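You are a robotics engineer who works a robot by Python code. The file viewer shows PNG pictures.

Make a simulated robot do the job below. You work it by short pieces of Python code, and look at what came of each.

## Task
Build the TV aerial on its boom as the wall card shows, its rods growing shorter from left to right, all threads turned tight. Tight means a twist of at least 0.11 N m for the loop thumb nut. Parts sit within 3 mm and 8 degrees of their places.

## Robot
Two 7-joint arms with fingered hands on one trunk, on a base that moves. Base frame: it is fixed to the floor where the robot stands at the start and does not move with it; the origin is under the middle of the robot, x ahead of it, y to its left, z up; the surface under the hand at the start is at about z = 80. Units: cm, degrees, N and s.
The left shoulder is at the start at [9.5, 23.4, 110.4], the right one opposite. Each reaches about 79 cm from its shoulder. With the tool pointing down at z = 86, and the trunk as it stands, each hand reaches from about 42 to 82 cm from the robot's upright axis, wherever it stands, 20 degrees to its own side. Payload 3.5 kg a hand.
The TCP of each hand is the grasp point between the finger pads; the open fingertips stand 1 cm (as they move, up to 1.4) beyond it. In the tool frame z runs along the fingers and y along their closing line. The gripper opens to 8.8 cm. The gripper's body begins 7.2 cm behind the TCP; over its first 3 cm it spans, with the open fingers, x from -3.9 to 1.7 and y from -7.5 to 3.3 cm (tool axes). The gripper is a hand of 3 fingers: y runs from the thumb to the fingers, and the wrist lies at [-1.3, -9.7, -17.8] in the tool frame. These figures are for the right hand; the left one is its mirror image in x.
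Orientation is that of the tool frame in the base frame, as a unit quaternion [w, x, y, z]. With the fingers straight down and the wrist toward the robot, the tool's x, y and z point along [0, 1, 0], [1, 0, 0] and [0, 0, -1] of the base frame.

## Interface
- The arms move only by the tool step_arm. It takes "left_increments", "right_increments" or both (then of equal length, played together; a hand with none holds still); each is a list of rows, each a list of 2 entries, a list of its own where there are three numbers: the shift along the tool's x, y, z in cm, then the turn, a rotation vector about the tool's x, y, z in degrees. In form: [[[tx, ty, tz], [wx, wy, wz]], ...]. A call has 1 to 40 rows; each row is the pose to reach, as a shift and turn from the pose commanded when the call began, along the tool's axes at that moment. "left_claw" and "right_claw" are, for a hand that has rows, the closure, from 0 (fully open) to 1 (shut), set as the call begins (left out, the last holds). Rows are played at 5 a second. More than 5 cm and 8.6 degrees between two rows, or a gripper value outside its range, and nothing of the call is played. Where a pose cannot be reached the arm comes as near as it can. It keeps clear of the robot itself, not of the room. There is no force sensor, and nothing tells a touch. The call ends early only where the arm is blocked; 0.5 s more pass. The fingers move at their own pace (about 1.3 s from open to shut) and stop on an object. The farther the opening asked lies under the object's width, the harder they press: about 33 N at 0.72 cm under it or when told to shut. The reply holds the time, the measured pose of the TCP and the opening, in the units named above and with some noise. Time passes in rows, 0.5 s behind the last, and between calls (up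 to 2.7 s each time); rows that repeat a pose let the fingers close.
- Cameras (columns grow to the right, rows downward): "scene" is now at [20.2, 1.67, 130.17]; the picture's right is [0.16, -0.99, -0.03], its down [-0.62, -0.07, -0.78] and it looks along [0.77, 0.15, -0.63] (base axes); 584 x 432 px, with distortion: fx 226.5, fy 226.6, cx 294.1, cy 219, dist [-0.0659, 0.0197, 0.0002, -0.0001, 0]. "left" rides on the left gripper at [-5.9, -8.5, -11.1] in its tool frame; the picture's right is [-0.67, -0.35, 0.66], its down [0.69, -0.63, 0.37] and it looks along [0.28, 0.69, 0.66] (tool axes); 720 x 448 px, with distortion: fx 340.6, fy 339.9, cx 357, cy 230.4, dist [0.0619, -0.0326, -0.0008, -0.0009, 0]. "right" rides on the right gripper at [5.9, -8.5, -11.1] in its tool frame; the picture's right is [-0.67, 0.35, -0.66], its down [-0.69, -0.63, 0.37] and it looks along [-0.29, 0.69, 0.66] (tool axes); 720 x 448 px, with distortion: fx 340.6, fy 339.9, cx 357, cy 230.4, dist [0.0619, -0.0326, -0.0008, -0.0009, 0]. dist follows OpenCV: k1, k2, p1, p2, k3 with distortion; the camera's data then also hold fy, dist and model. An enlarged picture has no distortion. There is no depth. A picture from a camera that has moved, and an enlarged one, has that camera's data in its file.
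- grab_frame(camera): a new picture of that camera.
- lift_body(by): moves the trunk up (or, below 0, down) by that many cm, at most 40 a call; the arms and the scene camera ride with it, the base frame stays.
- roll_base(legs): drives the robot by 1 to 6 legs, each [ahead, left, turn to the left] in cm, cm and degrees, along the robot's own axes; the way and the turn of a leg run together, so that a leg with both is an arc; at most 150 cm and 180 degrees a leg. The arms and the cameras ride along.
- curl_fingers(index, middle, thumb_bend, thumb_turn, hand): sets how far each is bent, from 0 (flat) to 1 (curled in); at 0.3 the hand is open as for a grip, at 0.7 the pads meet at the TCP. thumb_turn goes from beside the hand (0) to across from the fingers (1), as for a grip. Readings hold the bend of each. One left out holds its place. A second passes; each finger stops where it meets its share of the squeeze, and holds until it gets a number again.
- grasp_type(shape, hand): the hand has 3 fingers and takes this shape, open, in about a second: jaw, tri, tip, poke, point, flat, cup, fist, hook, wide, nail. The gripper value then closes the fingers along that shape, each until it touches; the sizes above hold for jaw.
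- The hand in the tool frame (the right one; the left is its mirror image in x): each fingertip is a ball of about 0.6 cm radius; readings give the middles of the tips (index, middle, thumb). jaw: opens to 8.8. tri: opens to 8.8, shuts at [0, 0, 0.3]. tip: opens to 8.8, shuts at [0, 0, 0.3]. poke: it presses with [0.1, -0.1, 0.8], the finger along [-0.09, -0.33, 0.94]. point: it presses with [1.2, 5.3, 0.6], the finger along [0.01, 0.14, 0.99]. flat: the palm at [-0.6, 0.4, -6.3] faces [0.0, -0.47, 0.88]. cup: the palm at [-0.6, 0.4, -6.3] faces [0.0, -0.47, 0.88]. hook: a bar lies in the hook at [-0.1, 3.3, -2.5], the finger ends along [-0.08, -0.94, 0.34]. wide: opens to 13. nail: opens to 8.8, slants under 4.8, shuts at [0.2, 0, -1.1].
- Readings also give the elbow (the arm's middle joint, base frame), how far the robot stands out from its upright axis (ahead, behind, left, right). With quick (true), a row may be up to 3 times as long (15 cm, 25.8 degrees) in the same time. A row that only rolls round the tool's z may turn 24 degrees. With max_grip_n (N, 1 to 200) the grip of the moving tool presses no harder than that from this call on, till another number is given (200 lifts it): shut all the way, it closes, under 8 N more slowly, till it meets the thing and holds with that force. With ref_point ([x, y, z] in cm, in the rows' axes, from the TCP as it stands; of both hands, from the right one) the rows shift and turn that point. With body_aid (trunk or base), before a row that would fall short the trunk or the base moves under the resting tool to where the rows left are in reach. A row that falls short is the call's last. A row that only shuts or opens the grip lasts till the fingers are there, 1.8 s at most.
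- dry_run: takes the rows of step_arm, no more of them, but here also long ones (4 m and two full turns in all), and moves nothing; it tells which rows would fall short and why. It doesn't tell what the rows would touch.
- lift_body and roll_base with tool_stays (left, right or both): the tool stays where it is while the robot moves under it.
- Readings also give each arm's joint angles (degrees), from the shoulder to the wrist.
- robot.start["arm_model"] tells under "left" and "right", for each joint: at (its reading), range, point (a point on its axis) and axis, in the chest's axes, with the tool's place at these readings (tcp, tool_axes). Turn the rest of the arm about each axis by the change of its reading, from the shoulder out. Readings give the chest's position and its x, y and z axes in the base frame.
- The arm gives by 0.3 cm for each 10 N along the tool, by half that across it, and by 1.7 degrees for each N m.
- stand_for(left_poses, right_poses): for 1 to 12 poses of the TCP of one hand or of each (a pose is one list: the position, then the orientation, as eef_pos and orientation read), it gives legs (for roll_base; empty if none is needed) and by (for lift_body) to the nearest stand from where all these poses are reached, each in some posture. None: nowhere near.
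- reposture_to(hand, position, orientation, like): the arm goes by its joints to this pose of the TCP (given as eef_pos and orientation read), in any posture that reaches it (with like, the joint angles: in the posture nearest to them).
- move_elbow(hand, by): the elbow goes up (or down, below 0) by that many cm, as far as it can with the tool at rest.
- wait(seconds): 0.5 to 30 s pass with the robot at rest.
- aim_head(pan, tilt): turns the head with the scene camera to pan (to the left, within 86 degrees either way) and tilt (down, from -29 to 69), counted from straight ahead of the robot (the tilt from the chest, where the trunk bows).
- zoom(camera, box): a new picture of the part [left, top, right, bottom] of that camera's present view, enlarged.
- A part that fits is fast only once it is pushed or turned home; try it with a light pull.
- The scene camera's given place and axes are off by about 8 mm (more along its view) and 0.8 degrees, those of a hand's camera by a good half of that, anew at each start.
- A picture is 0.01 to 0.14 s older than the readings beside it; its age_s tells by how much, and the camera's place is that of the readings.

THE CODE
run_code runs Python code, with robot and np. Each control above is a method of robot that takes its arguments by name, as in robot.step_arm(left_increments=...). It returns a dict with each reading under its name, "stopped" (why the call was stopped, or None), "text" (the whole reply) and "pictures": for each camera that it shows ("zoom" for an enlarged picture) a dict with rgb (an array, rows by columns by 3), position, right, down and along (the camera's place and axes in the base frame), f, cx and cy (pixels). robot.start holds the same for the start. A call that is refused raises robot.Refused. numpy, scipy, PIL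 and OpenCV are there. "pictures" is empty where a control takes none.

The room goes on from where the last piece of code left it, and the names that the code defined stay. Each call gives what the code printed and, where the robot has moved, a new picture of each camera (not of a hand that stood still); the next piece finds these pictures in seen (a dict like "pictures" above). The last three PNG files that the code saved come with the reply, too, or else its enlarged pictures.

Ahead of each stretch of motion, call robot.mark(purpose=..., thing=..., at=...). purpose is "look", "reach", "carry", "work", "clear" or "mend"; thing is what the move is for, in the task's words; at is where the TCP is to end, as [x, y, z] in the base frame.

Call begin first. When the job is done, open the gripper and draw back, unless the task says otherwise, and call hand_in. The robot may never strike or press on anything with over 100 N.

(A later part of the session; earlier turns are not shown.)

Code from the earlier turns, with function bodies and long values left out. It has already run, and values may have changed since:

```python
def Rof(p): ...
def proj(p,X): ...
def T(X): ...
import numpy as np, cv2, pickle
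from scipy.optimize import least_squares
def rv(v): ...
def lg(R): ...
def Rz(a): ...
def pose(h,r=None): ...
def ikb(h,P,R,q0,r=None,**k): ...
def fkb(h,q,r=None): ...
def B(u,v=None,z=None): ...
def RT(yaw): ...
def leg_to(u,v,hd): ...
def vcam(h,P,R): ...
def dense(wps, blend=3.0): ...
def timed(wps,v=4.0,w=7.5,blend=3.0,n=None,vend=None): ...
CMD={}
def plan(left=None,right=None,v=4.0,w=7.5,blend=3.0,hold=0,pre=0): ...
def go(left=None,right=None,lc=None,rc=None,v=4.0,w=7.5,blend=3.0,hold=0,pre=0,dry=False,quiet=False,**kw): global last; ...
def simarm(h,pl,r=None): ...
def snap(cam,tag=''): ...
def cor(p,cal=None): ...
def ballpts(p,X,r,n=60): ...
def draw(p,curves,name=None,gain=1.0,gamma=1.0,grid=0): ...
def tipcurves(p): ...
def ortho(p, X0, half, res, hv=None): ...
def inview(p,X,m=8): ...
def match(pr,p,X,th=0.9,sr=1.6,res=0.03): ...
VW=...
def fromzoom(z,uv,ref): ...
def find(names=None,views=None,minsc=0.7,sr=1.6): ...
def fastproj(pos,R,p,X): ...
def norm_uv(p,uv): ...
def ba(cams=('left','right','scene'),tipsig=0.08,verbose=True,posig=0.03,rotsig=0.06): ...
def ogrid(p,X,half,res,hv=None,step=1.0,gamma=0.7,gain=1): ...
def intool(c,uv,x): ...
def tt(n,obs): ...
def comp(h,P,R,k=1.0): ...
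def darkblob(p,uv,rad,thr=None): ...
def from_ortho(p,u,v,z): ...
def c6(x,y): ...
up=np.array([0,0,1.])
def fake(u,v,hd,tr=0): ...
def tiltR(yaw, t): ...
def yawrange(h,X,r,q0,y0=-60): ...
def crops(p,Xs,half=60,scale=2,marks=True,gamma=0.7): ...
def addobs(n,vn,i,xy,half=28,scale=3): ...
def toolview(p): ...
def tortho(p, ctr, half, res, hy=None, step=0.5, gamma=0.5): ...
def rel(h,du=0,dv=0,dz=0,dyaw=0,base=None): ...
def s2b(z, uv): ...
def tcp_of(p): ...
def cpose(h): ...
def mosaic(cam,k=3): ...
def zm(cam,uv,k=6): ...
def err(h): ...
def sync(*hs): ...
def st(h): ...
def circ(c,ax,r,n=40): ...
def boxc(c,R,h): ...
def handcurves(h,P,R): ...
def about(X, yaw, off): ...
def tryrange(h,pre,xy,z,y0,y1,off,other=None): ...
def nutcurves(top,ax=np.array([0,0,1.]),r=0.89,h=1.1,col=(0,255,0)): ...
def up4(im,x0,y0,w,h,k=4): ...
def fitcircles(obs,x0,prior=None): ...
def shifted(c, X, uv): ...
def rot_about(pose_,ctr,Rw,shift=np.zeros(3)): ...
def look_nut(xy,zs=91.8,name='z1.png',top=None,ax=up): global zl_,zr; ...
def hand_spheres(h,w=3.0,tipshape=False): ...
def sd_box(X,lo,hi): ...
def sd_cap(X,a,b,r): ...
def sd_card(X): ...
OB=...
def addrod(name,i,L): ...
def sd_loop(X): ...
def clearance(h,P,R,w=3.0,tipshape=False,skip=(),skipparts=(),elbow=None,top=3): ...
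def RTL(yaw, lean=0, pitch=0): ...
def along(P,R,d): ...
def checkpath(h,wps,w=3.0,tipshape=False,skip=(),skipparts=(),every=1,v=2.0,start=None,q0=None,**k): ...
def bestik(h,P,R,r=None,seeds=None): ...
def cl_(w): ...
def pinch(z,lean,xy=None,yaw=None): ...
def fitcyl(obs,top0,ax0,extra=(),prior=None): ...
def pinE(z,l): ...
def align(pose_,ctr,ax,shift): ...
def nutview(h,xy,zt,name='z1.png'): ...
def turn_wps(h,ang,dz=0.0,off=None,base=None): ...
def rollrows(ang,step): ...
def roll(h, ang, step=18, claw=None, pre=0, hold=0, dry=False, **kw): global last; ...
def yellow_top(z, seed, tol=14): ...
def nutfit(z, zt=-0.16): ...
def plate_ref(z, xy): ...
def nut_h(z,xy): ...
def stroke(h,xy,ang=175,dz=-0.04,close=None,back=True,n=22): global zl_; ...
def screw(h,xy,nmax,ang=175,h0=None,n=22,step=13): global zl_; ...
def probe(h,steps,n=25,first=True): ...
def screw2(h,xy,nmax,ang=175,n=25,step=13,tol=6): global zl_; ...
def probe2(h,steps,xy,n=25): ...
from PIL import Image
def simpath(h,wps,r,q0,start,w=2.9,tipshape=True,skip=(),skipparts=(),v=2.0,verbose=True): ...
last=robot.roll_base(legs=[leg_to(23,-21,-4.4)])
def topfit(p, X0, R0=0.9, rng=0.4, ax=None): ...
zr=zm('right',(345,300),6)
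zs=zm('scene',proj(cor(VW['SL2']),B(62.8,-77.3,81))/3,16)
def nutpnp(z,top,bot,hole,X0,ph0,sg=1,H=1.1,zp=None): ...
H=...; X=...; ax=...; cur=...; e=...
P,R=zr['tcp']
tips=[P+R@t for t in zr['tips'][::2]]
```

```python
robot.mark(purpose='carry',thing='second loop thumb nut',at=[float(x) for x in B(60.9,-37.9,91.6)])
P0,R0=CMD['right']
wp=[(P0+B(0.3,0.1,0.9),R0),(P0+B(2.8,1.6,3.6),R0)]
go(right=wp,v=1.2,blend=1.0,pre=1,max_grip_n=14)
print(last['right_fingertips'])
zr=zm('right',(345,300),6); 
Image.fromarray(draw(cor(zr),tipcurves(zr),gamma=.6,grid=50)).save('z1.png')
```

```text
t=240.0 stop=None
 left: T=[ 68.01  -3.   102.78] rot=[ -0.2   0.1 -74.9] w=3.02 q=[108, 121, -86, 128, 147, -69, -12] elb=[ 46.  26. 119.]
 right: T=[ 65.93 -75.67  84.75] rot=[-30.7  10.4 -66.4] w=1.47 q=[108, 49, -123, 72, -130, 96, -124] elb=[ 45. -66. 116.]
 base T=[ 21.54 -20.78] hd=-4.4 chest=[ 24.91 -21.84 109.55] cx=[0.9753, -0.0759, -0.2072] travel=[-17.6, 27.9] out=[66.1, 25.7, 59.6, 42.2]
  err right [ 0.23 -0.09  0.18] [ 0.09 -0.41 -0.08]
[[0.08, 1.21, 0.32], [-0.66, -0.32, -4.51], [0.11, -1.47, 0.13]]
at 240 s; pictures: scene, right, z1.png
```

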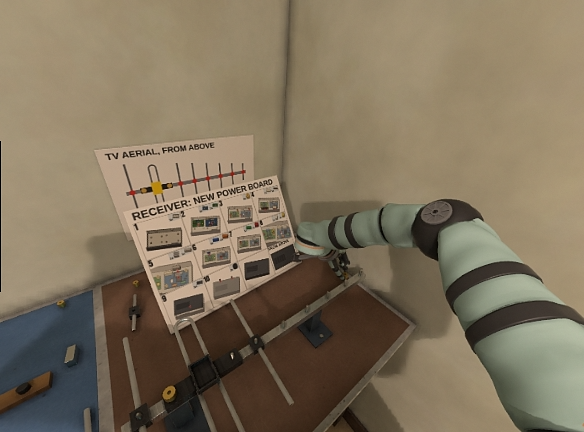

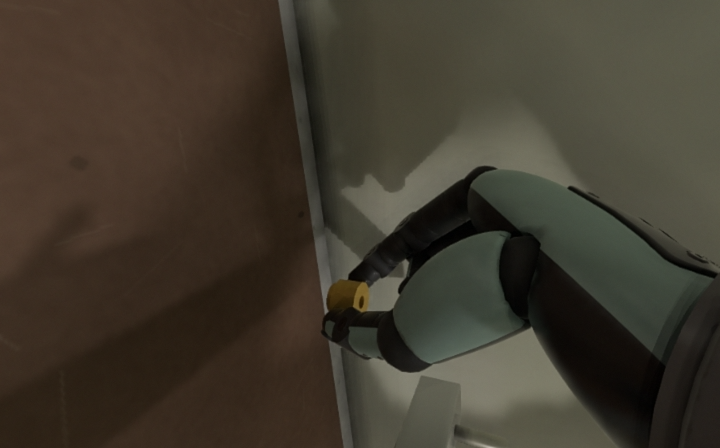

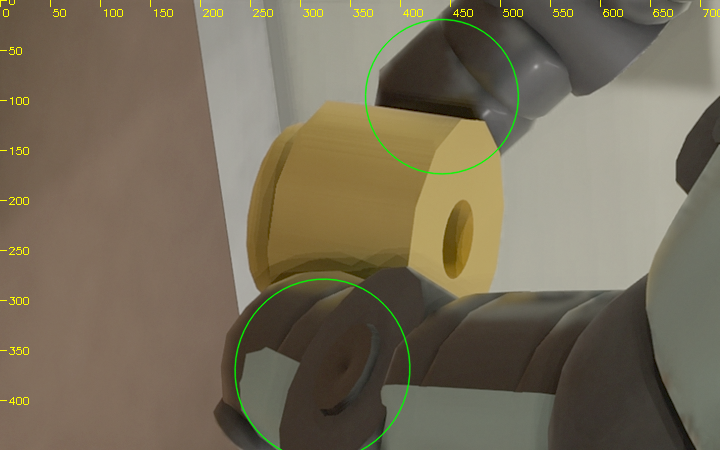

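```python
def nutedge(z,X0,ax0,ph0=None,mask=None,H=1.1,show=None):
    # edge fit of the nut's top face, hole and silhouette; returns top centre, axis
    c=cor(z); im=cv2.GaussianBlur(np.asarray(z['rgb']).astype(np.float32),(0,0),1.3)
    gx=cv2.Sobel(im,cv2.CV_32F,1,0); gy=cv2.Sobel(im,cv2.CV_32F,0,1)
    k=np.cross(up,ax0); R0=rv(k/np.linalg.norm(k)*np.degrees(np.arccos(np.clip(ax0[2],-1,1)))) if np.linalg.norm(k)>1e-6 else np.eye(3)
    Rc=Rof(c); o=c['position']
    def pr(X): q=(X-o)@Rc; return np.c_[q[:,0]/q[:,2]*c['f']+c['cx'],q[:,1]/q[:,2]*c['f']+c['cy']]
    def segs(x):
        Rn=R0@rv([x[3],x[4],0])@Rz(x[5]); a=np.arange(13)*np.pi/6
        ring=lambda r,d,a=a:x[:3]+np.c_[r*np.cos(a),r*np.sin(a),-d+0*a]@Rn.T
        t,b=ring(.9,0),ring(.9,H); nrm=np.c_[np.cos(a+np.pi/12),np.sin(a+np.pi/12),0*a]@Rn.T; vis=((o-t)*nrm).sum(1)[:12]>0
        S=[(t[i],t[i+1]) for i in range(12)]+[(b[i],b[i+1]) for i in range(12) if vis[i]]+[(t[i],b[i]) for i in range(12) if vis[i]!=vis[i-1]]
        h=ring(.283,0,np.linspace(0,2*np.pi,17)); S+=[(h[i],h[i+1]) for i in range(16)]
        return S,Rn
    def score(x):
        S,_=segs(x); A=pr(np.array([s[0] for s in S])); Bq=pr(np.array([s[1] for s in S])); t=np.linspace(.06,.94,10)[None,:,None]
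        Pp=(A[:,None]*(1-t)+Bq[:,None]*t).astype(np.float32); d=Bq-A; L=np.linalg.norm(d,axis=1); n=np.c_[d[:,1],-d[:,0]]/L[:,None]
        g=cv2.remap(gx,Pp[...,0],Pp[...,1],cv2.INTER_LINEAR)*n[:,0,None,None]+cv2.remap(gy,Pp[...,0],Pp[...,1],cv2.INTER_LINEAR)*n[:,1,None,None]
        return (np.sqrt(np.linalg.norm(g,axis=2)).mean(1)*L).sum()/L.sum()
    from scipy.optimize import minimize
    sc=np.array([.03,.03,.03,2,2,4]); best=None
    for ph in ([ph0] if ph0 is not None else range(0,30,6)):
        x=np.r_[X0,0,0,ph]
        for rep in range(3):
            r=minimize(lambda y:-score(y*sc),x/sc,method='Nelder-Mead',options=dict(initial_simplex=np.vstack([x/sc,x/sc+np.eye(6)*(1.0 if rep<2 else .4)]),xatol=.02,fatol=1e-3)); x=r.x*sc
        if best is None or r.fun<best[0]: best=(r.fun,x)
    S,Rn=segs(best[1])
    if show: draw(c,[(np.array(s),(0,255,0)) for s in S],show,gamma=.6)
    return best[1][:3],Rn[:,2],round(best[1][5]%30,1),round(-best[0],2)
X,ax,H,e,cur=nutpnp(zr,{0:(465,117),1:(437,149),2:(416,204),-1:(484,120),-2:(501,158),-3:(503,222)},{0:(327,100),1:(299,128),2:(277,180),3:(267,243)},(458,239),zr['tcp'][0],range(0,360,60),1)
print(T(X),T(ax),H,e)
X,ax,ph,s=nutedge(zr,X,ax,show='z1.png'); print(T(X),T(ax),ph,s)
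P,R=zr['tcp']; NT=R.T@(X-P); NA=R.T@ax; print(NT,NA,R.T@(X-ax*.55-P))
for t in zr['tips'][::2]:
    d=t-NT; print('   tip depth',-(d@NA).round(2),'radial',(d-(d@NA)*NA).round(2),np.linalg.norm(d-(d@NA)*NA).round(2))
```

```text
[ 65.74 -75.55  84.99] [-0.04 -0.01  1.  ] 1.0949755297725714 [-1.6  1.5  0.9 -3.   0.5 -2.4  2.   4.6 -0.8  2.2  0.1 -6.6  1.2  0.2  0.7 -1.6 -0.7 -0.  -1.5  3.1 -0.7  2.1 -0.2  0. ]
[ 65.68 -75.68  84.92] [-0.04 -0.01  1.  ] 2.1 9.05
[-0.32 -0.05 -0.12] [-0.55 -0.   -0.84] [-0.02 -0.04  0.34]
   tip depth 0.59 radial [ 0.08  1.25 -0.06] 1.26
   tip depth 0.43 radial [ 0.19 -1.43 -0.12] 1.44
at 240 s; pictures: z1.png
```

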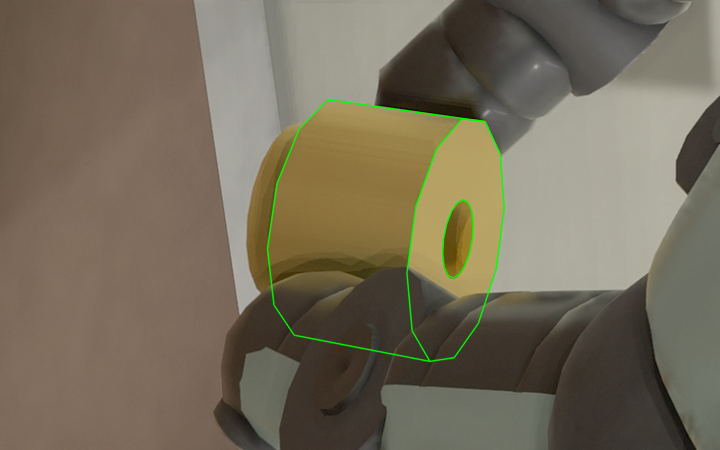

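```python
s2=(60.82,-37.88)
Rn=RTL(-68,33.2); print(T(Rn@NA))
Ph=B(*s2,93.1)-Rn@NT
P0,R0=CMD['right']
wp=[(P0+B(1.7,3.4,10),R0),(Ph+B(1,-6,3.5),Rn),(Ph,Rn)]
simpath('right',wp,last,last['right_joint angles'],CMD['right'],w=1.8)
print(T(pose('left')[0]))
go(right=wp,v=3.5,blend=4)
print(last['right_fingertips'])
zr=zm('right',(330,300),4); VW['RP']=zr
P,R=zr['tcp']; X,ax,ph,s=nutedge(zr,P+R@NT,R@NA); print(T(X),T(ax),ph,s); NT=R.T@(X-P); NA=R.T@ax; print(NT,NA)
studc=lambda xy:[(circ(B(*xy,89.88),up,0.25),(255,0,0)),(circ(B(*xy,91.1),up,0.15),(255,0,0))]
Image.fromarray(draw(cor(zr),nutcurves(X,ax)+studc(s2)+[(np.array([X,X-ax*3.2]),(0,255,255))],gamma=.6,grid=50)).save('z1.png')
zs=zm('scene',proj(cor(VW['SL2']),B(*s2,91.5))/3,14)
Image.fromarray(draw(cor(zs),nutcurves(X,ax)+studc(s2),gamma=.6,grid=50)).save('z2.png')
```

```text
[-0.  0.  1.]
right short 0.0 margin 23 q [128.0, 15.0, -110.0, 84.0, -117.0, 132.0, -109.0] elb [ 51. -46. 122.] [(1.37, 'studs', 'thumbtip', 24), (1.9, 'loop', 'thumbtip', 25), (2.87, 'rodd', 'indextip', 24)]
[ 68.01  -3.   102.78]
t=244.3 stop=None
 left: T=[ 68.02  -2.97 102.77] rot=[ -0.2   0.1 -74.9] w=3.02 q=[108, 121, -86, 128, 147, -69, -12] elb=[ 45.  26. 119.]
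 right: T=[ 61.23 -38.18  93.01] rot=[-33.3  11.3 -66. ] w=1.37 q=[128, 17, -109, 86, -118, 133, -110] elb=[ 51. -47. 123.]
 base T=[ 21.54 -20.78] hd=-4.4 chest=[ 24.89 -21.61 109.56] cx=[0.9753, -0.0762, -0.2072] travel=[-17.6, 27.9] out=[49.3, 25.7, 59.8, 30.2]
  err right [ 0.21 -0.33  0.18] [-0.11 -0.15  0.04]
[[0.15, 1.12, 0.29], [-0.66, -0.32, -4.51], [-0.03, -1.36, 0.2]]
[ 61.08 -38.18  93.17] [ 0.02 -0.03  1.  ] 3.3 10.47
[-0.33 -0.01 -0.1 ] [-0.54  0.04 -0.84]
at 244 s; pictures: scene, right, z1.png, z2.png
```

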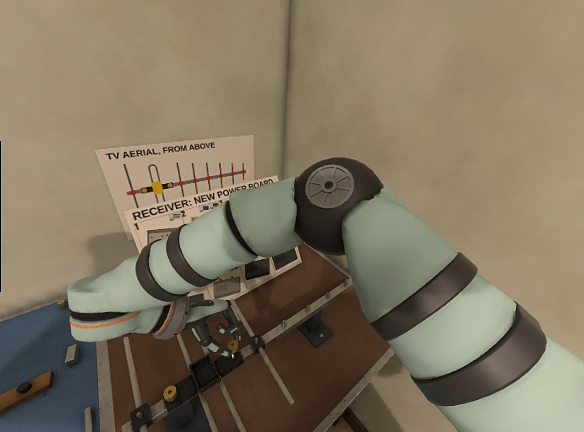

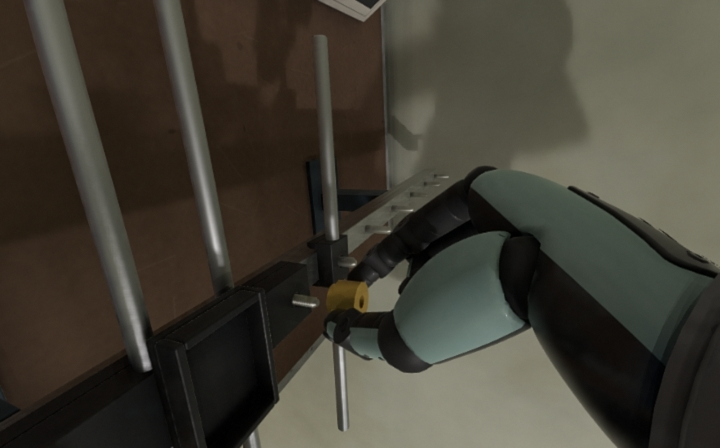

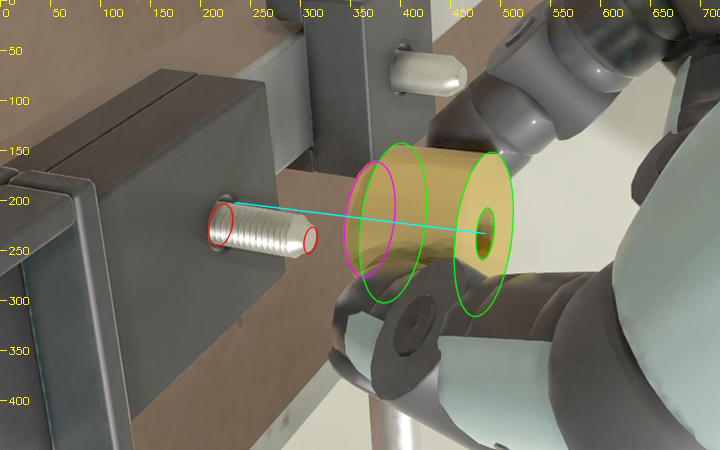

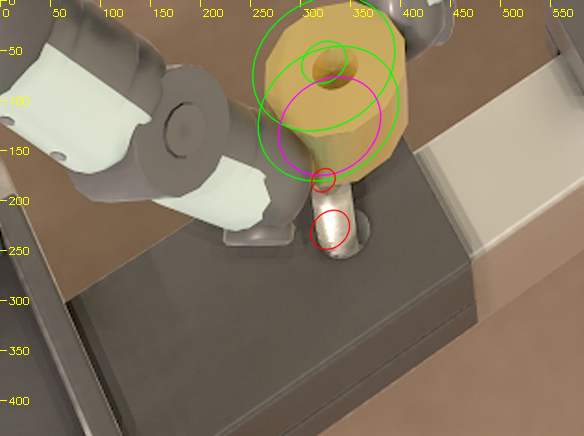

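```python
go(right=[rel('right',-0.24,0.27,-0.55)],quiet=True)
print(last['right_fingertips'],last['right_gripper_width'])
zr=zm('right',(330,300),4); VW['RP']=zr
P,R=zr['tcp']; X,ax,ph,s=nutedge(zr,P+R@NT,R@NA); print(T(X),T(ax),ph,s,T(X-ax*1.4)); NT=R.T@(X-P); NA=R.T@ax; print(NT,NA)
Image.fromarray(draw(cor(zr),nutcurves(X,ax)+studc(s2)+[(np.array([X,X-ax*2.7]),(0,255,255))],gamma=.6,grid=50)).save('z1.png')
zs=zm('scene',proj(cor(VW['SL2']),B(*s2,91.5))/3,14)
Image.fromarray(draw(cor(zs),nutcurves(X,ax)+studc(s2),gamma=.6,grid=50)).save('z2.png')
```

```text
[[0.15, 1.12, 0.29], [-0.66, -0.32, -4.51], [-0.03, -1.36, 0.2]] 1.37
[ 60.74 -37.86  92.55] [ 0.02 -0.03  1.  ] 3.4 10.31 [ 60.71 -37.82  91.15]
[-0.32 -0.02 -0.1 ] [-0.54  0.04 -0.84]
at 245 s; pictures: scene, right, z1.png, z2.png
```

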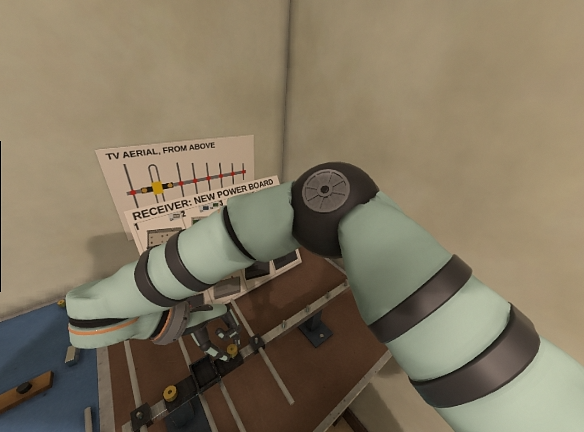

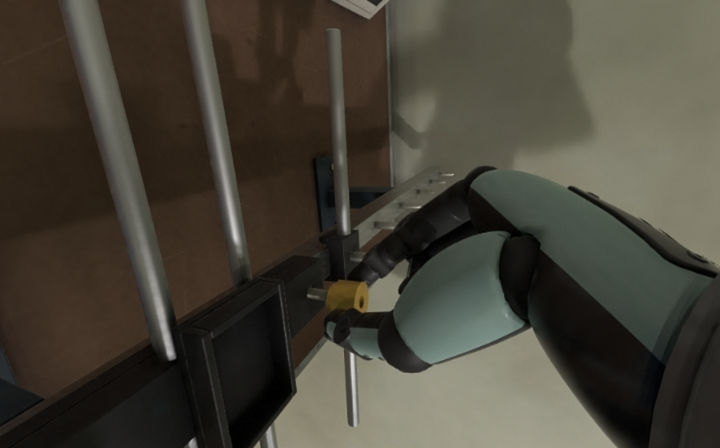

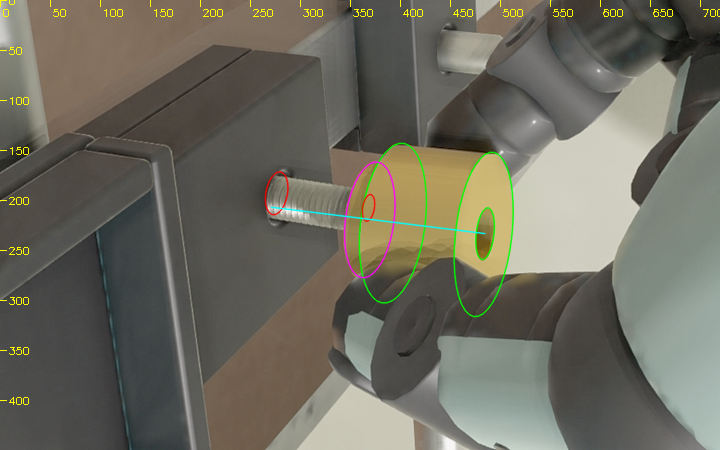

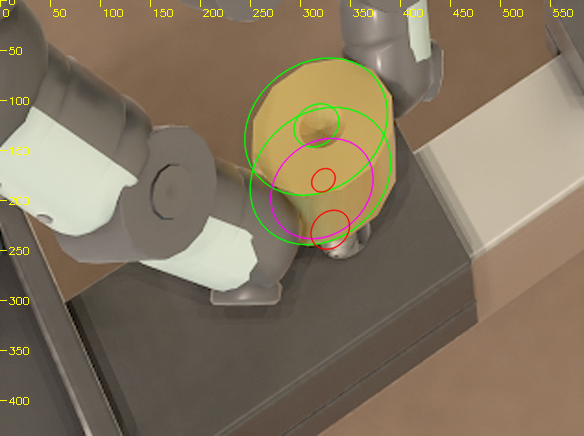

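```python
go(right=[rel('right',0.05,-0.1,-0.1),rel('right',0.05,-0.1,-0.92)],v=0.4,blend=0.05,quiet=True)
print(last['right_fingertips'],last['right_gripper_width'],T(err('right')[0]))
zr=zm('right',(330,300),4); VW['RP']=zr
P,R=zr['tcp']; X,ax,ph,s=nutedge(zr,P+R@NT,R@NA); print(T(X),T(ax),ph,s,T(X-ax*1.4)); NT=R.T@(X-P); NA=R.T@ax; print(NT,NA)
Image.fromarray(draw(cor(zr),nutcurves(X,ax)+studc(s2)+[(np.array([X,X-ax*1.8]),(0,255,255))],gamma=.6,grid=50)).save('z1.png')
zs=zm('scene',proj(cor(VW['SL2']),B(*s2,91.5))/3,14)
Image.fromarray(draw(cor(zs),[],gamma=.6,grid=50)).save('z2.png')
```

```text
[[0.07, 1.18, 0.29], [-0.74, -0.27, -4.43], [0.11, -1.4, 0.18]] 1.41 [ 0.13 -0.21 -0.01]
[ 60.77 -37.89  91.6 ] [-0.  0.  1.] 2.0 10.62 [ 60.78 -37.9   90.2 ]
[-0.29 -0.06 -0.12] [-0.55 -0.   -0.84]
at 247 s; pictures: scene, right, z1.png, z2.png
```

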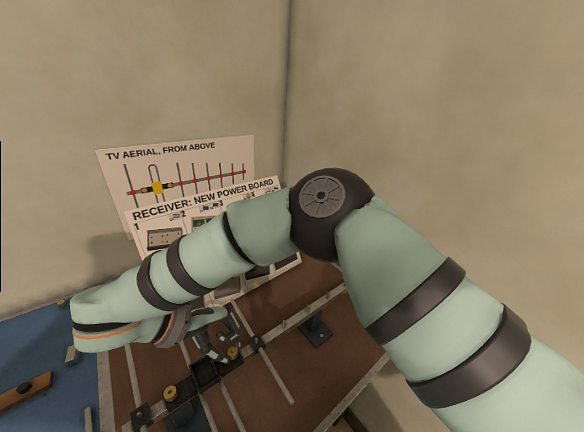

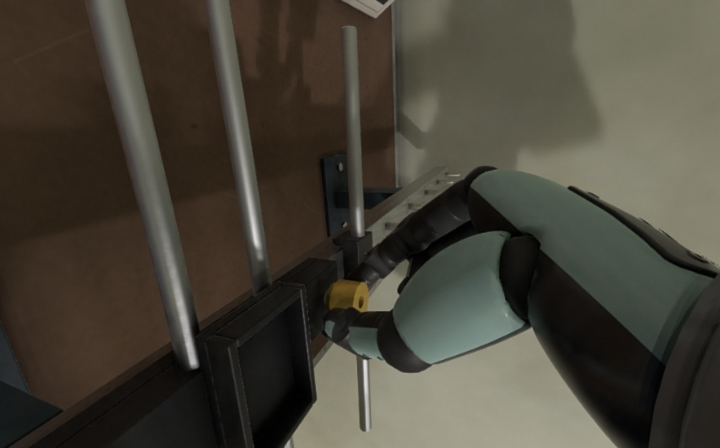

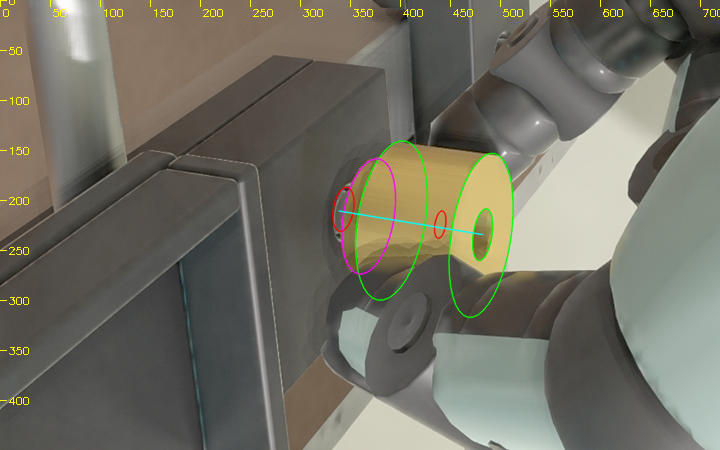

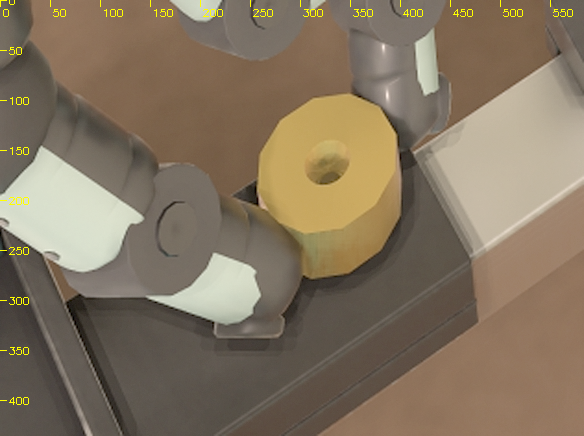

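```python
OB['nutA']=lambda X:sd_cap(X,(60.82,-27.5,90.4),(60.82,-27.5,90.6),0.95)
def sweep(h,X,y0,y1,q0,start,step=10,verbose=True):
    q=np.array(q0,float)
    for P,R in timed([start,(B(*X),RT(y0))],2,5): q,a,b=ikb(h,P,R,q)
    out=[]
    for y in np.arange(y0,y1+np.sign(y1-y0)*0.1,np.sign(y1-y0)*5):
        q,a,b=ikb(h,B(*X),RT(y),q)
        if int(round(y-y0))%step==0: print(y,q.round(0),T(fkb(h,q)[2][3]).round(0),round(a+b,2))
    return q
q=sweep('right',(*s2,91.5),40,-220,last['right_joint angles'],CMD['right'],step=20)
print(last["right joints allow a turn about the tool's z of"] if "right joints allow a turn about the tool's z of" in last else [k for k in last])
```

```text
40.0 [ 106.   61.  -91.  127. -122.   48. -152.] [ 41. -69. 118.] 0.05
20.0 [ 106.   58.  -90.  131. -140.   64. -127.] [ 42. -68. 118.] 0.0
0.0 [ 109.   52.  -91.  132. -149.   83. -109.] [ 44. -66. 118.] 0.0
-20.0 [ 112.   45.  -92.  130. -151.  100.  -96.] [ 46. -62. 119.] 0.0
-40.0 [ 115.   39.  -93.  124. -149.  113.  -85.] [ 48. -59. 119.] 0.0
-60.0 [ 116.   33.  -92.  117. -145.  124.  -76.] [ 50. -57. 119.] 0.0
-80.0 [ 115.   29.  -92.  108. -141.  133.  -68.] [ 51. -55. 118.] 0.0
-100.0 [ 113.   26.  -90.  100. -137.  141.  -60.] [ 51. -54. 117.] 0.0
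-120.0 [ 111.   25.  -88.   92. -135.  148.  -52.] [ 51. -54. 116.] 0.0
-140.0 [ 106.   25.  -84.   85. -133.  153.  -41.] [ 52. -54. 114.] 0.0
-160.0 [ 100.   26.  -76.   81. -134.  157.  -27.] [ 51. -56. 111.] 0.0
-180.0 [  92.   26.  -65.   80. -136.  159.   -9.] [ 50. -57. 107.] 0.0
-200.0 [  82.   26.  -50.   82. -142.  159.   10.] [ 49. -58. 103.] 0.0
-220.0 [  73.   23.  -36.   86. -149.  159.   30.] [ 47. -58.  98.] 0.0
[20.0, -90.0]
at 247 s; pictures: none, as the robot has not moved
```

```python
robot.mark(purpose='work',thing='second loop thumb nut',at=[float(x) for x in B(60.8,-37.9,91.27)])
P0,R0=CMD['right']; c0=P0+R0@np.array([0,0,0.3]); c1=B(60.76,-37.85,90.99)
wp=[]
for t in np.linspace(0,1,13)[1:]:
    R=RTL(-68+83*t,33.2*(1-t)); wp.append((c0*(1-t)+c1*t-R@np.array([0,0,0.3]),R))
simpath('right',wp,last,last['right_joint angles'],CMD['right'],w=3.0)
pl=go(right=wp+[(wp[-1][0],RT(y)) for y in (-45,-105,-165)],dry=True,blend=0.01)
```

```text
right short 0.0 margin 12 q [112.0, 56.0, -96.0, 132.0, -143.0, 65.0, -117.0] elb [ 43. -67. 120.] [(0.37, 'loop', 'thumbtip', 0), (1.0, 'studs', 'indextip', 0), (1.55, 'boom', 'indextip', 0), (1.72, 'rodd', 'indextip', 0)]
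rows 38 every row is in reach
right fingertips at the last pose, as now bent (base frame): [[67.6, -21.5, 91.1], [68.5, -20.2, 95.8], [69.9, -20.3, 91.2]]
at 247 s; pictures: scene
```

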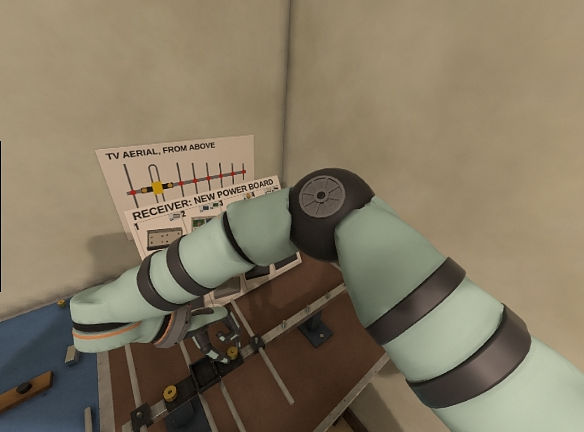

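```python
go(right=wp,rc=cl_(2.9),pre=2,blend=0.01,max_grip_n=200)
print(last['right_fingertips'])
zr=zm('right',(345,312),5)
P,R=zr['tcp']; X,ax,ph,s=nutedge(zr,B(60.78,-37.89,91.6),up,show='z1.png'); print(T(X),T(ax),ph,s, R.T@(X-P))
print(topfit(zr,X)[1:], T(topfit(zr,X)[1]))
```

```text
t=251.3 stop=None
 left: T=[ 68.01  -2.96 102.77] rot=[ -0.2   0.1 -74.9] w=3.02 q=[108, 121, -86, 128, 147, -69, -12] elb=[ 45.  26. 119.]
 right: T=[ 60.86 -38.07  91.49] rot=[-0.1 -0.2 15. ] w=2.71 q=[112, 57, -96, 132, -143, 66, -117] elb=[ 42. -67. 120.]
 base T=[ 21.54 -20.78] hd=-4.4 chest=[ 24.86 -21.7  109.64] cx=[0.9754, -0.076, -0.2069] travel=[-17.6, 27.9] out=[46.8, 25.7, 59.7, 43.5]
  err right [ 0.1  -0.22  0.2 ] [-0.11 -0.2  -0.  ]
[[0.0, 2.03, 0.48], [-0.71, -0.31, -4.07], [0.02, -2.1, 0.34]]
[ 60.76 -37.97  91.71] [0. 0. 1.] 2.1 12.84 [ 0.09 -0.11 -0.25]
(array([ 68.52, -20.95,  91.71]), np.float64(0.8995), np.float64(13.2)) [ 60.76 -37.97  91.71]
at 251 s; pictures: scene, right, z1.png
```

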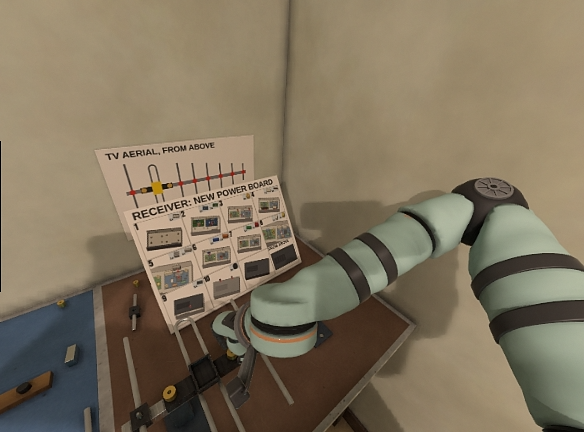

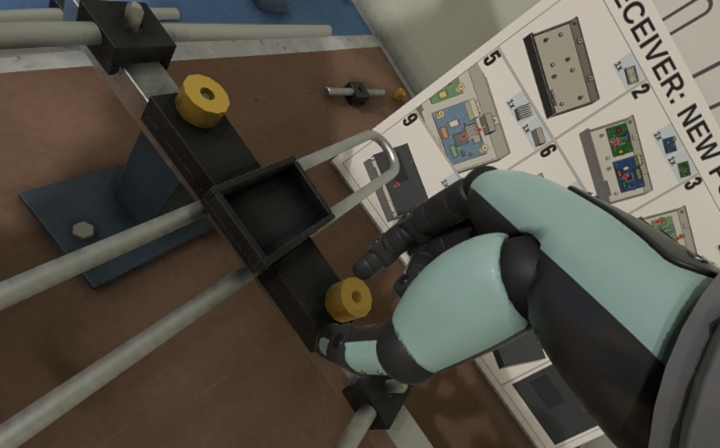

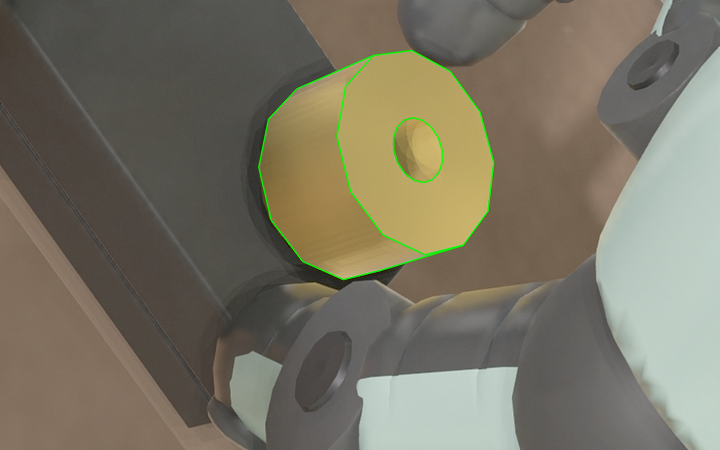

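```python
P,R=CMD['right']; go(right=[(P+R@np.array([0.07,-0.08,0.17]),R)],quiet=True)
def meas(h,Xg,tag=''):
    z=zm(h,(345,312) if h=='right' else (378,312),5); P,R=z['tcp']
    X,X2,r_,ph=topfit(z,P+R@np.array([0,0,Xg])); d=R.T@(X2-P)
    print(tag,'tool',d.round(3),'world',T(X2),'phase',ph,'tips',last[h+'_fingertips'][::2],'w',last[h+'_gripper_width'],'t',last['time_s']); return z,d,ph
z0,d0,ph0=meas('right',-0.4,'start'); HIST=[z0]
def stroke(h,ang=175,n=16,w=1.3,zt=-0.35):
    roll(h,-ang,14,claw=cl_(w),pre=1,max_grip_n=n)
    z1,d1,p1=meas(h,zt,' end ')
    if last['stopped']: return z1,z1
    roll(h,ang,20,claw=cl_(2.9),pre=1)
    z2,d2,p2=meas(h,zt,' back'); HIST.append(z2); return z1,z2
z1,z2=stroke('right')
Image.fromarray(np.vstack([np.hstack([draw(z0,[],gamma=.7),draw(z1,[],gamma=.7)]),np.hstack([draw(z2,[],gamma=.7)]*2)])).save('z1.png')
```

```text
start tool [ 0.04 -0.03 -0.48] world [ 60.9  -37.9   91.68] phase 13.2 tips [[0.0, 2.03, 0.48], [0.02, -2.1, 0.34]] w 2.71 t 252.1
 end  tool [-0.08 -0.15 -0.44] world [ 60.85 -37.85  91.63] phase 1.1 tips [[-0.03, 1.15, 0.35], [-0.05, -1.5, 0.3]] w 1.31 t 256.0
 back tool [ 0.03 -0.01 -0.43] world [ 60.73 -37.86  91.71] phase 1.1 tips [[0.02, 2.03, 0.41], [-0.05, -2.18, 0.21]] w 2.77 t 259.6
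at 260 s; pictures: scene, z1.png
```

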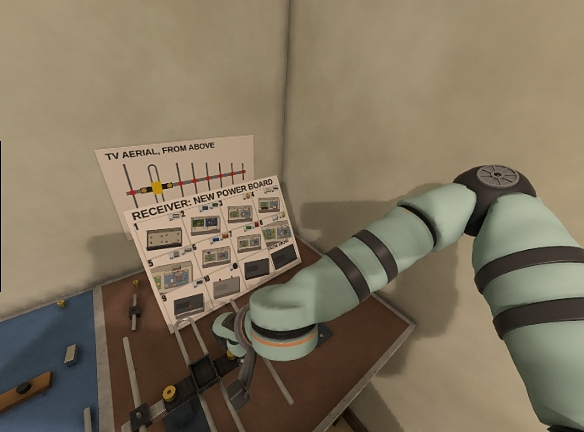

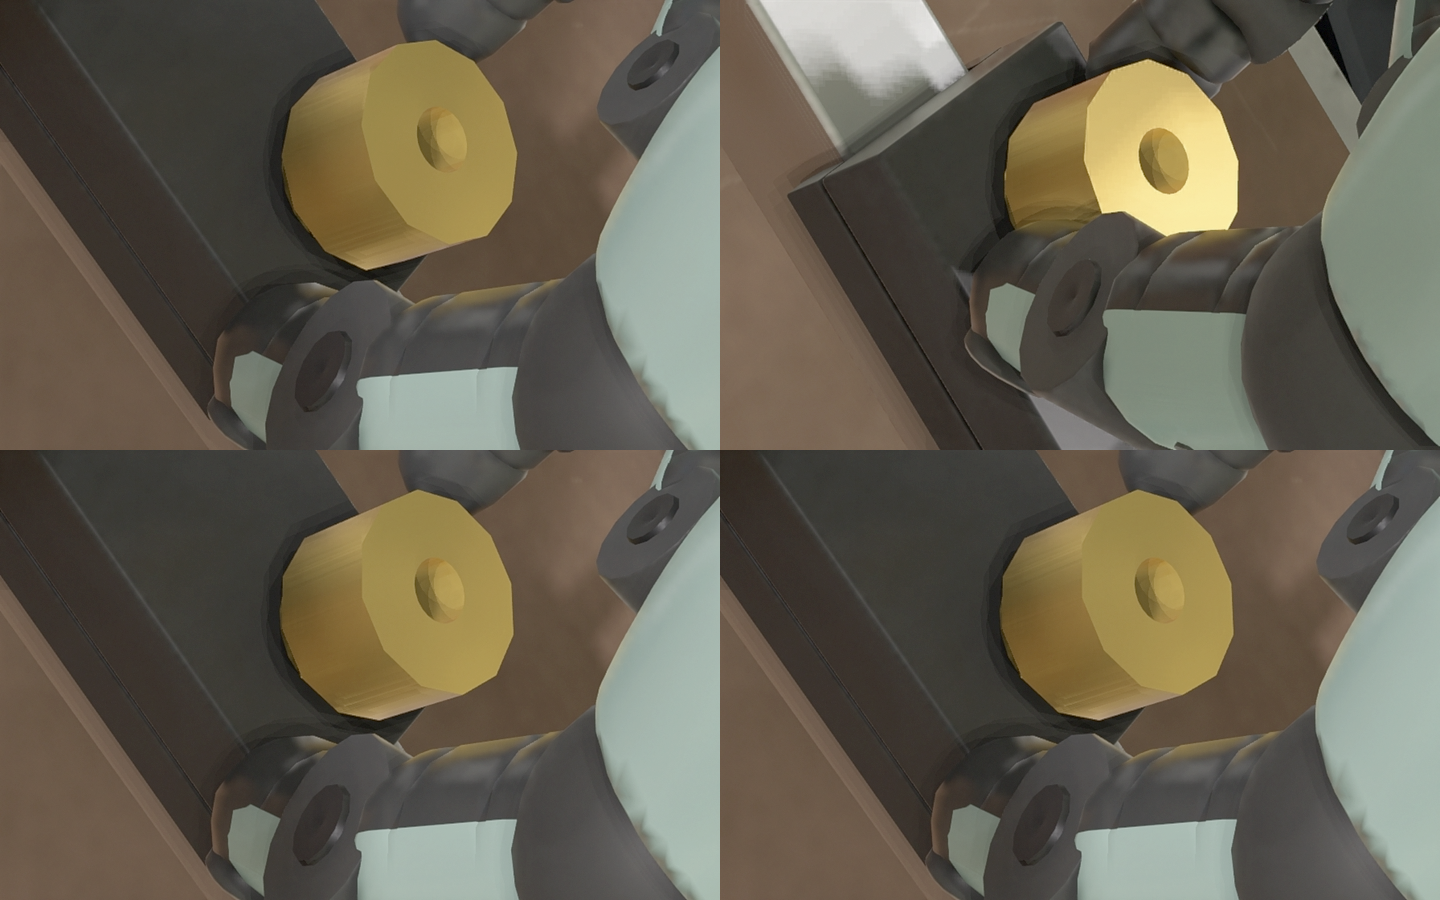

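```python
def strokes(h,nmax,ph,zt,zstop,ang=175):
    for i in range(nmax):
        roll(h,-ang,14,claw=cl_(1.3),pre=1,max_grip_n=16)
        z1,d1,p1=meas(h,zt,' end '); tp=last[h+'_fingertips'][::2]
        slip=(ph+ang-p1+10)%30-10; print('   slip',round(slip,1))
        if last['stopped'] or abs(tp[0][0]-tp[1][0])>0.35 or not -4<slip<13: print('resistance?'); return z1,p1,zt
        roll(h,ang,20,claw=cl_(2.9),pre=1)
        z2,d2,ph=meas(h,zt,' back'); HIST.append(z2); zt=d2[2]+0.03
        if d2[2]>zstop: break
    return z2,ph,zt
z,ph,zt=strokes('right',6,1.1,-0.4,-0.2)
Image.fromarray(np.hstack([draw(z0,[],gamma=.7),draw(z,[],gamma=.7)])).save('z1.png')
```

```text
end  tool [-0.13 -0.01 -0.4 ] world [ 60.8  -37.84  91.54] phase 23.2 tips [[0.06, 1.22, 0.34], [0.05, -1.3, 0.15]] w 1.46 t 263.5
   slip 2.9
 back tool [ 0.04  0.01 -0.42] world [ 60.85 -37.94  91.52] phase 24.6 tips [[0.1, 2.04, 0.31], [0.0, -2.1, 0.2]] w 2.99 t 266.9
 end  tool [-0.07 -0.08 -0.36] world [ 60.92 -37.84  91.56] phase 15.2 tips [[0.14, 1.22, 0.33], [0.0, -1.39, 0.2]] w 1.44 t 271.2
   slip 4.4
 back tool [ 0.    0.1  -0.36] world [ 60.75 -37.92  91.43] phase 16.2 tips [[0.1, 2.03, 0.38], [0.04, -2.06, 0.3]] w 2.71 t 274.7
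 end  tool [-0.05 -0.09 -0.31] world [ 60.82 -37.87  91.61] phase 20.3 tips [[0.11, 1.2, 0.26], [0.02, -1.42, 0.3]] w 1.32 t 278.8
   slip -9.1
resistance?
at 279 s; pictures: scene, right, z1.png
```

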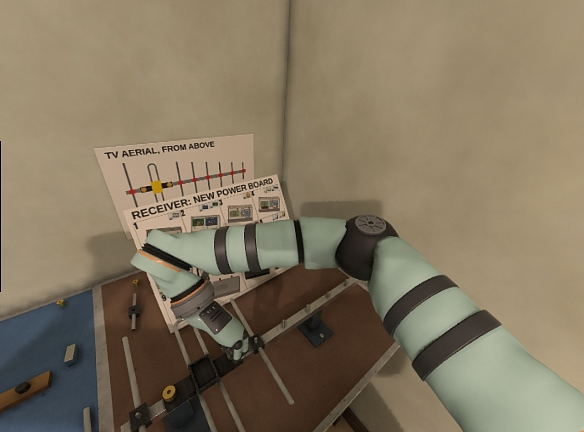

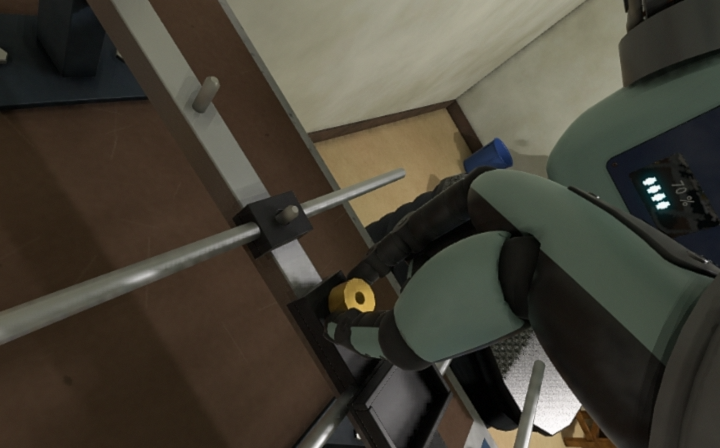

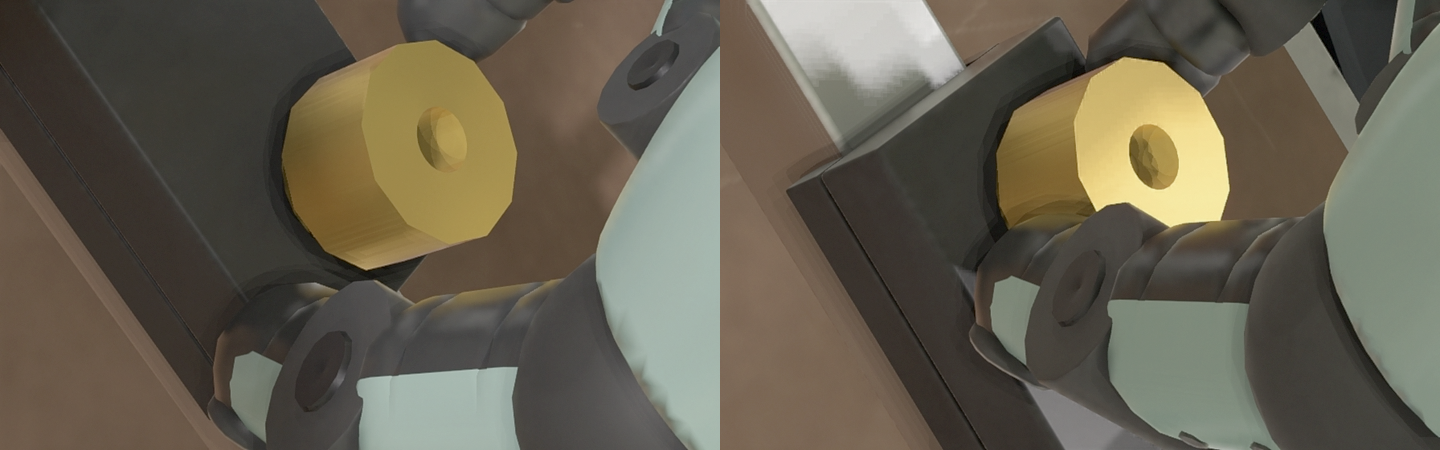

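```python
def strokes(h,nmax,zt,ang=175):
    for i in range(nmax):
        roll(h,ang,20,claw=cl_(2.9),pre=1)
        z2,d2,ph=meas(h,zt,' back'); HIST.append(z2)
        roll(h,-ang,14,claw=cl_(1.3),pre=1,max_grip_n=16)
        z1,d1,p1=meas(h,zt,' end '); tp=last[h+'_fingertips'][::2]
        slip=(ph+ang-p1+15)%30-15; print('   slip',round(slip,1))
        if last['stopped'] or abs(tp[0][0]-tp[1][0])>0.35 or d1[2]-zt<0.005: print('resistance?'); break
        zt=d1[2]
    return z1,z2,zt
z1,z2,zt=strokes('right',4,-0.31)
Image.fromarray(np.hstack([draw(z2,[],gamma=.7),draw(z1,[],gamma=.7)])).save('z1.png')
```

```text
back tool [ 0.02 -0.02 -0.27] world [ 60.75 -37.83  91.45] phase 20.4 tips [[-0.04, 1.94, 0.29], [-0.01, -2.04, 0.27]] w 2.91 t 282.3
 end  tool [-0.01 -0.04 -0.25] world [ 60.98 -37.91  91.52] phase 13.2 tips [[-0.04, 1.17, 0.29], [0.02, -1.32, 0.07]] w 1.3 t 286.6
   slip 2.2
 back tool [ 0.07 -0.04 -0.22] world [ 60.71 -37.98  91.39] phase 13.2 tips [[-0.01, 2.05, 0.4], [-0.04, -2.13, 0.22]] w 2.8 t 290.0
 end  tool [-0.11 -0.1  -0.23] world [ 60.97 -37.86  91.49] phase 1.8 tips [[-0.07, 1.25, 0.34], [-0.01, -1.35, 0.21]] w 1.42 t 294.0
   slip 6.4
 back tool [ 0.    0.07 -0.22] world [ 60.72 -37.95  91.3 ] phase 2.2 tips [[-0.03, 2.13, 0.42], [0.0, -2.14, 0.3]] w 2.87 t 297.5
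 end  tool [-0.08 -0.06 -0.25] world [ 60.9  -37.86  91.28] phase 26.5 tips [[-0.02, 1.22, 0.41], [-0.07, -1.42, 0.23]] w 1.24 t 301.4
   slip 0.7
resistance?
at 301 s; pictures: scene, z1.png
```

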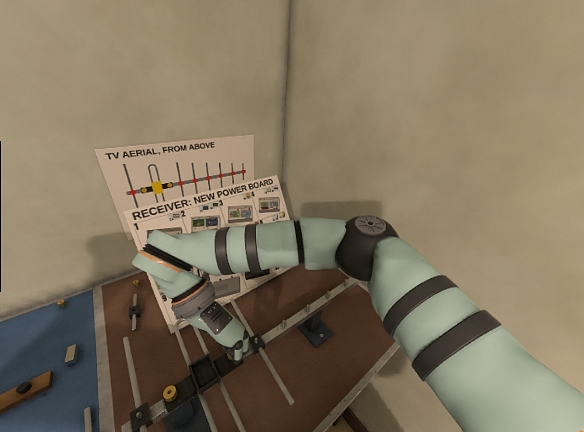

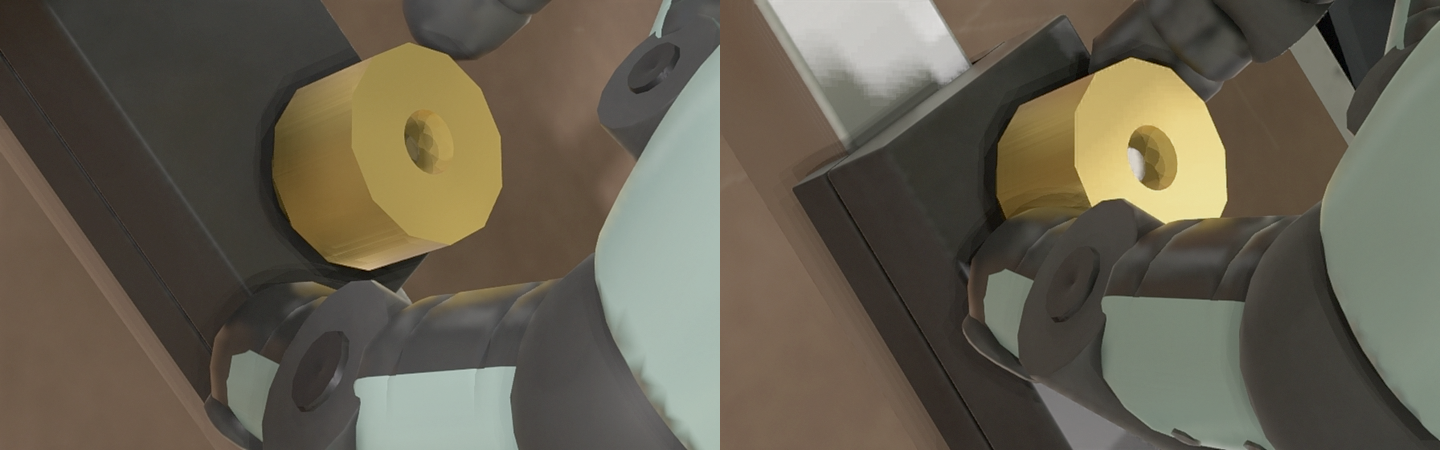

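```python
z1,z2,zt=strokes('right',1,-0.26)
a=np.hstack([draw(z2,[],gamma=.7),draw(z1,[],gamma=.7)])
tp=last['right_fingertips'][::2]
if abs(tp[0][0]-tp[1][0])<0.25:
    z1,z2,zt=strokes('right',1,-0.22)
Image.fromarray(np.vstack([a,np.hstack([draw(z2,[],gamma=.7),draw(z1,[],gamma=.7)])])).save('z1.png')
```

```text
back tool [ 0.11  0.03 -0.19] world [ 60.81 -37.9   91.4 ] phase 26.7 tips [[-0.01, 2.13, 0.44], [0.01, -2.05, 0.24]] w 2.66 t 305.1
 end  tool [-0.   -0.08 -0.19] world [ 60.9  -37.8   91.38] phase 4.9 tips [[0.03, 1.32, 0.36], [-0.01, -1.34, 0.25]] w 1.33 t 309.0
   slip -13.2
 back tool [ 0.04  0.08 -0.21] world [ 60.77 -37.8   91.46] phase 5.1 tips [[-0.01, 2.03, 0.32], [0.04, -2.1, 0.28]] w 2.94 t 312.0
 end  tool [ 0.15  0.01 -0.2 ] world [ 60.91 -37.8   91.3 ] phase 21.7 tips [[0.04, 1.31, 0.26], [0.0, -1.14, 0.14]] w 1.63 t 316.2
   slip 8.4
at 316 s; pictures: scene, right, z1.png
```

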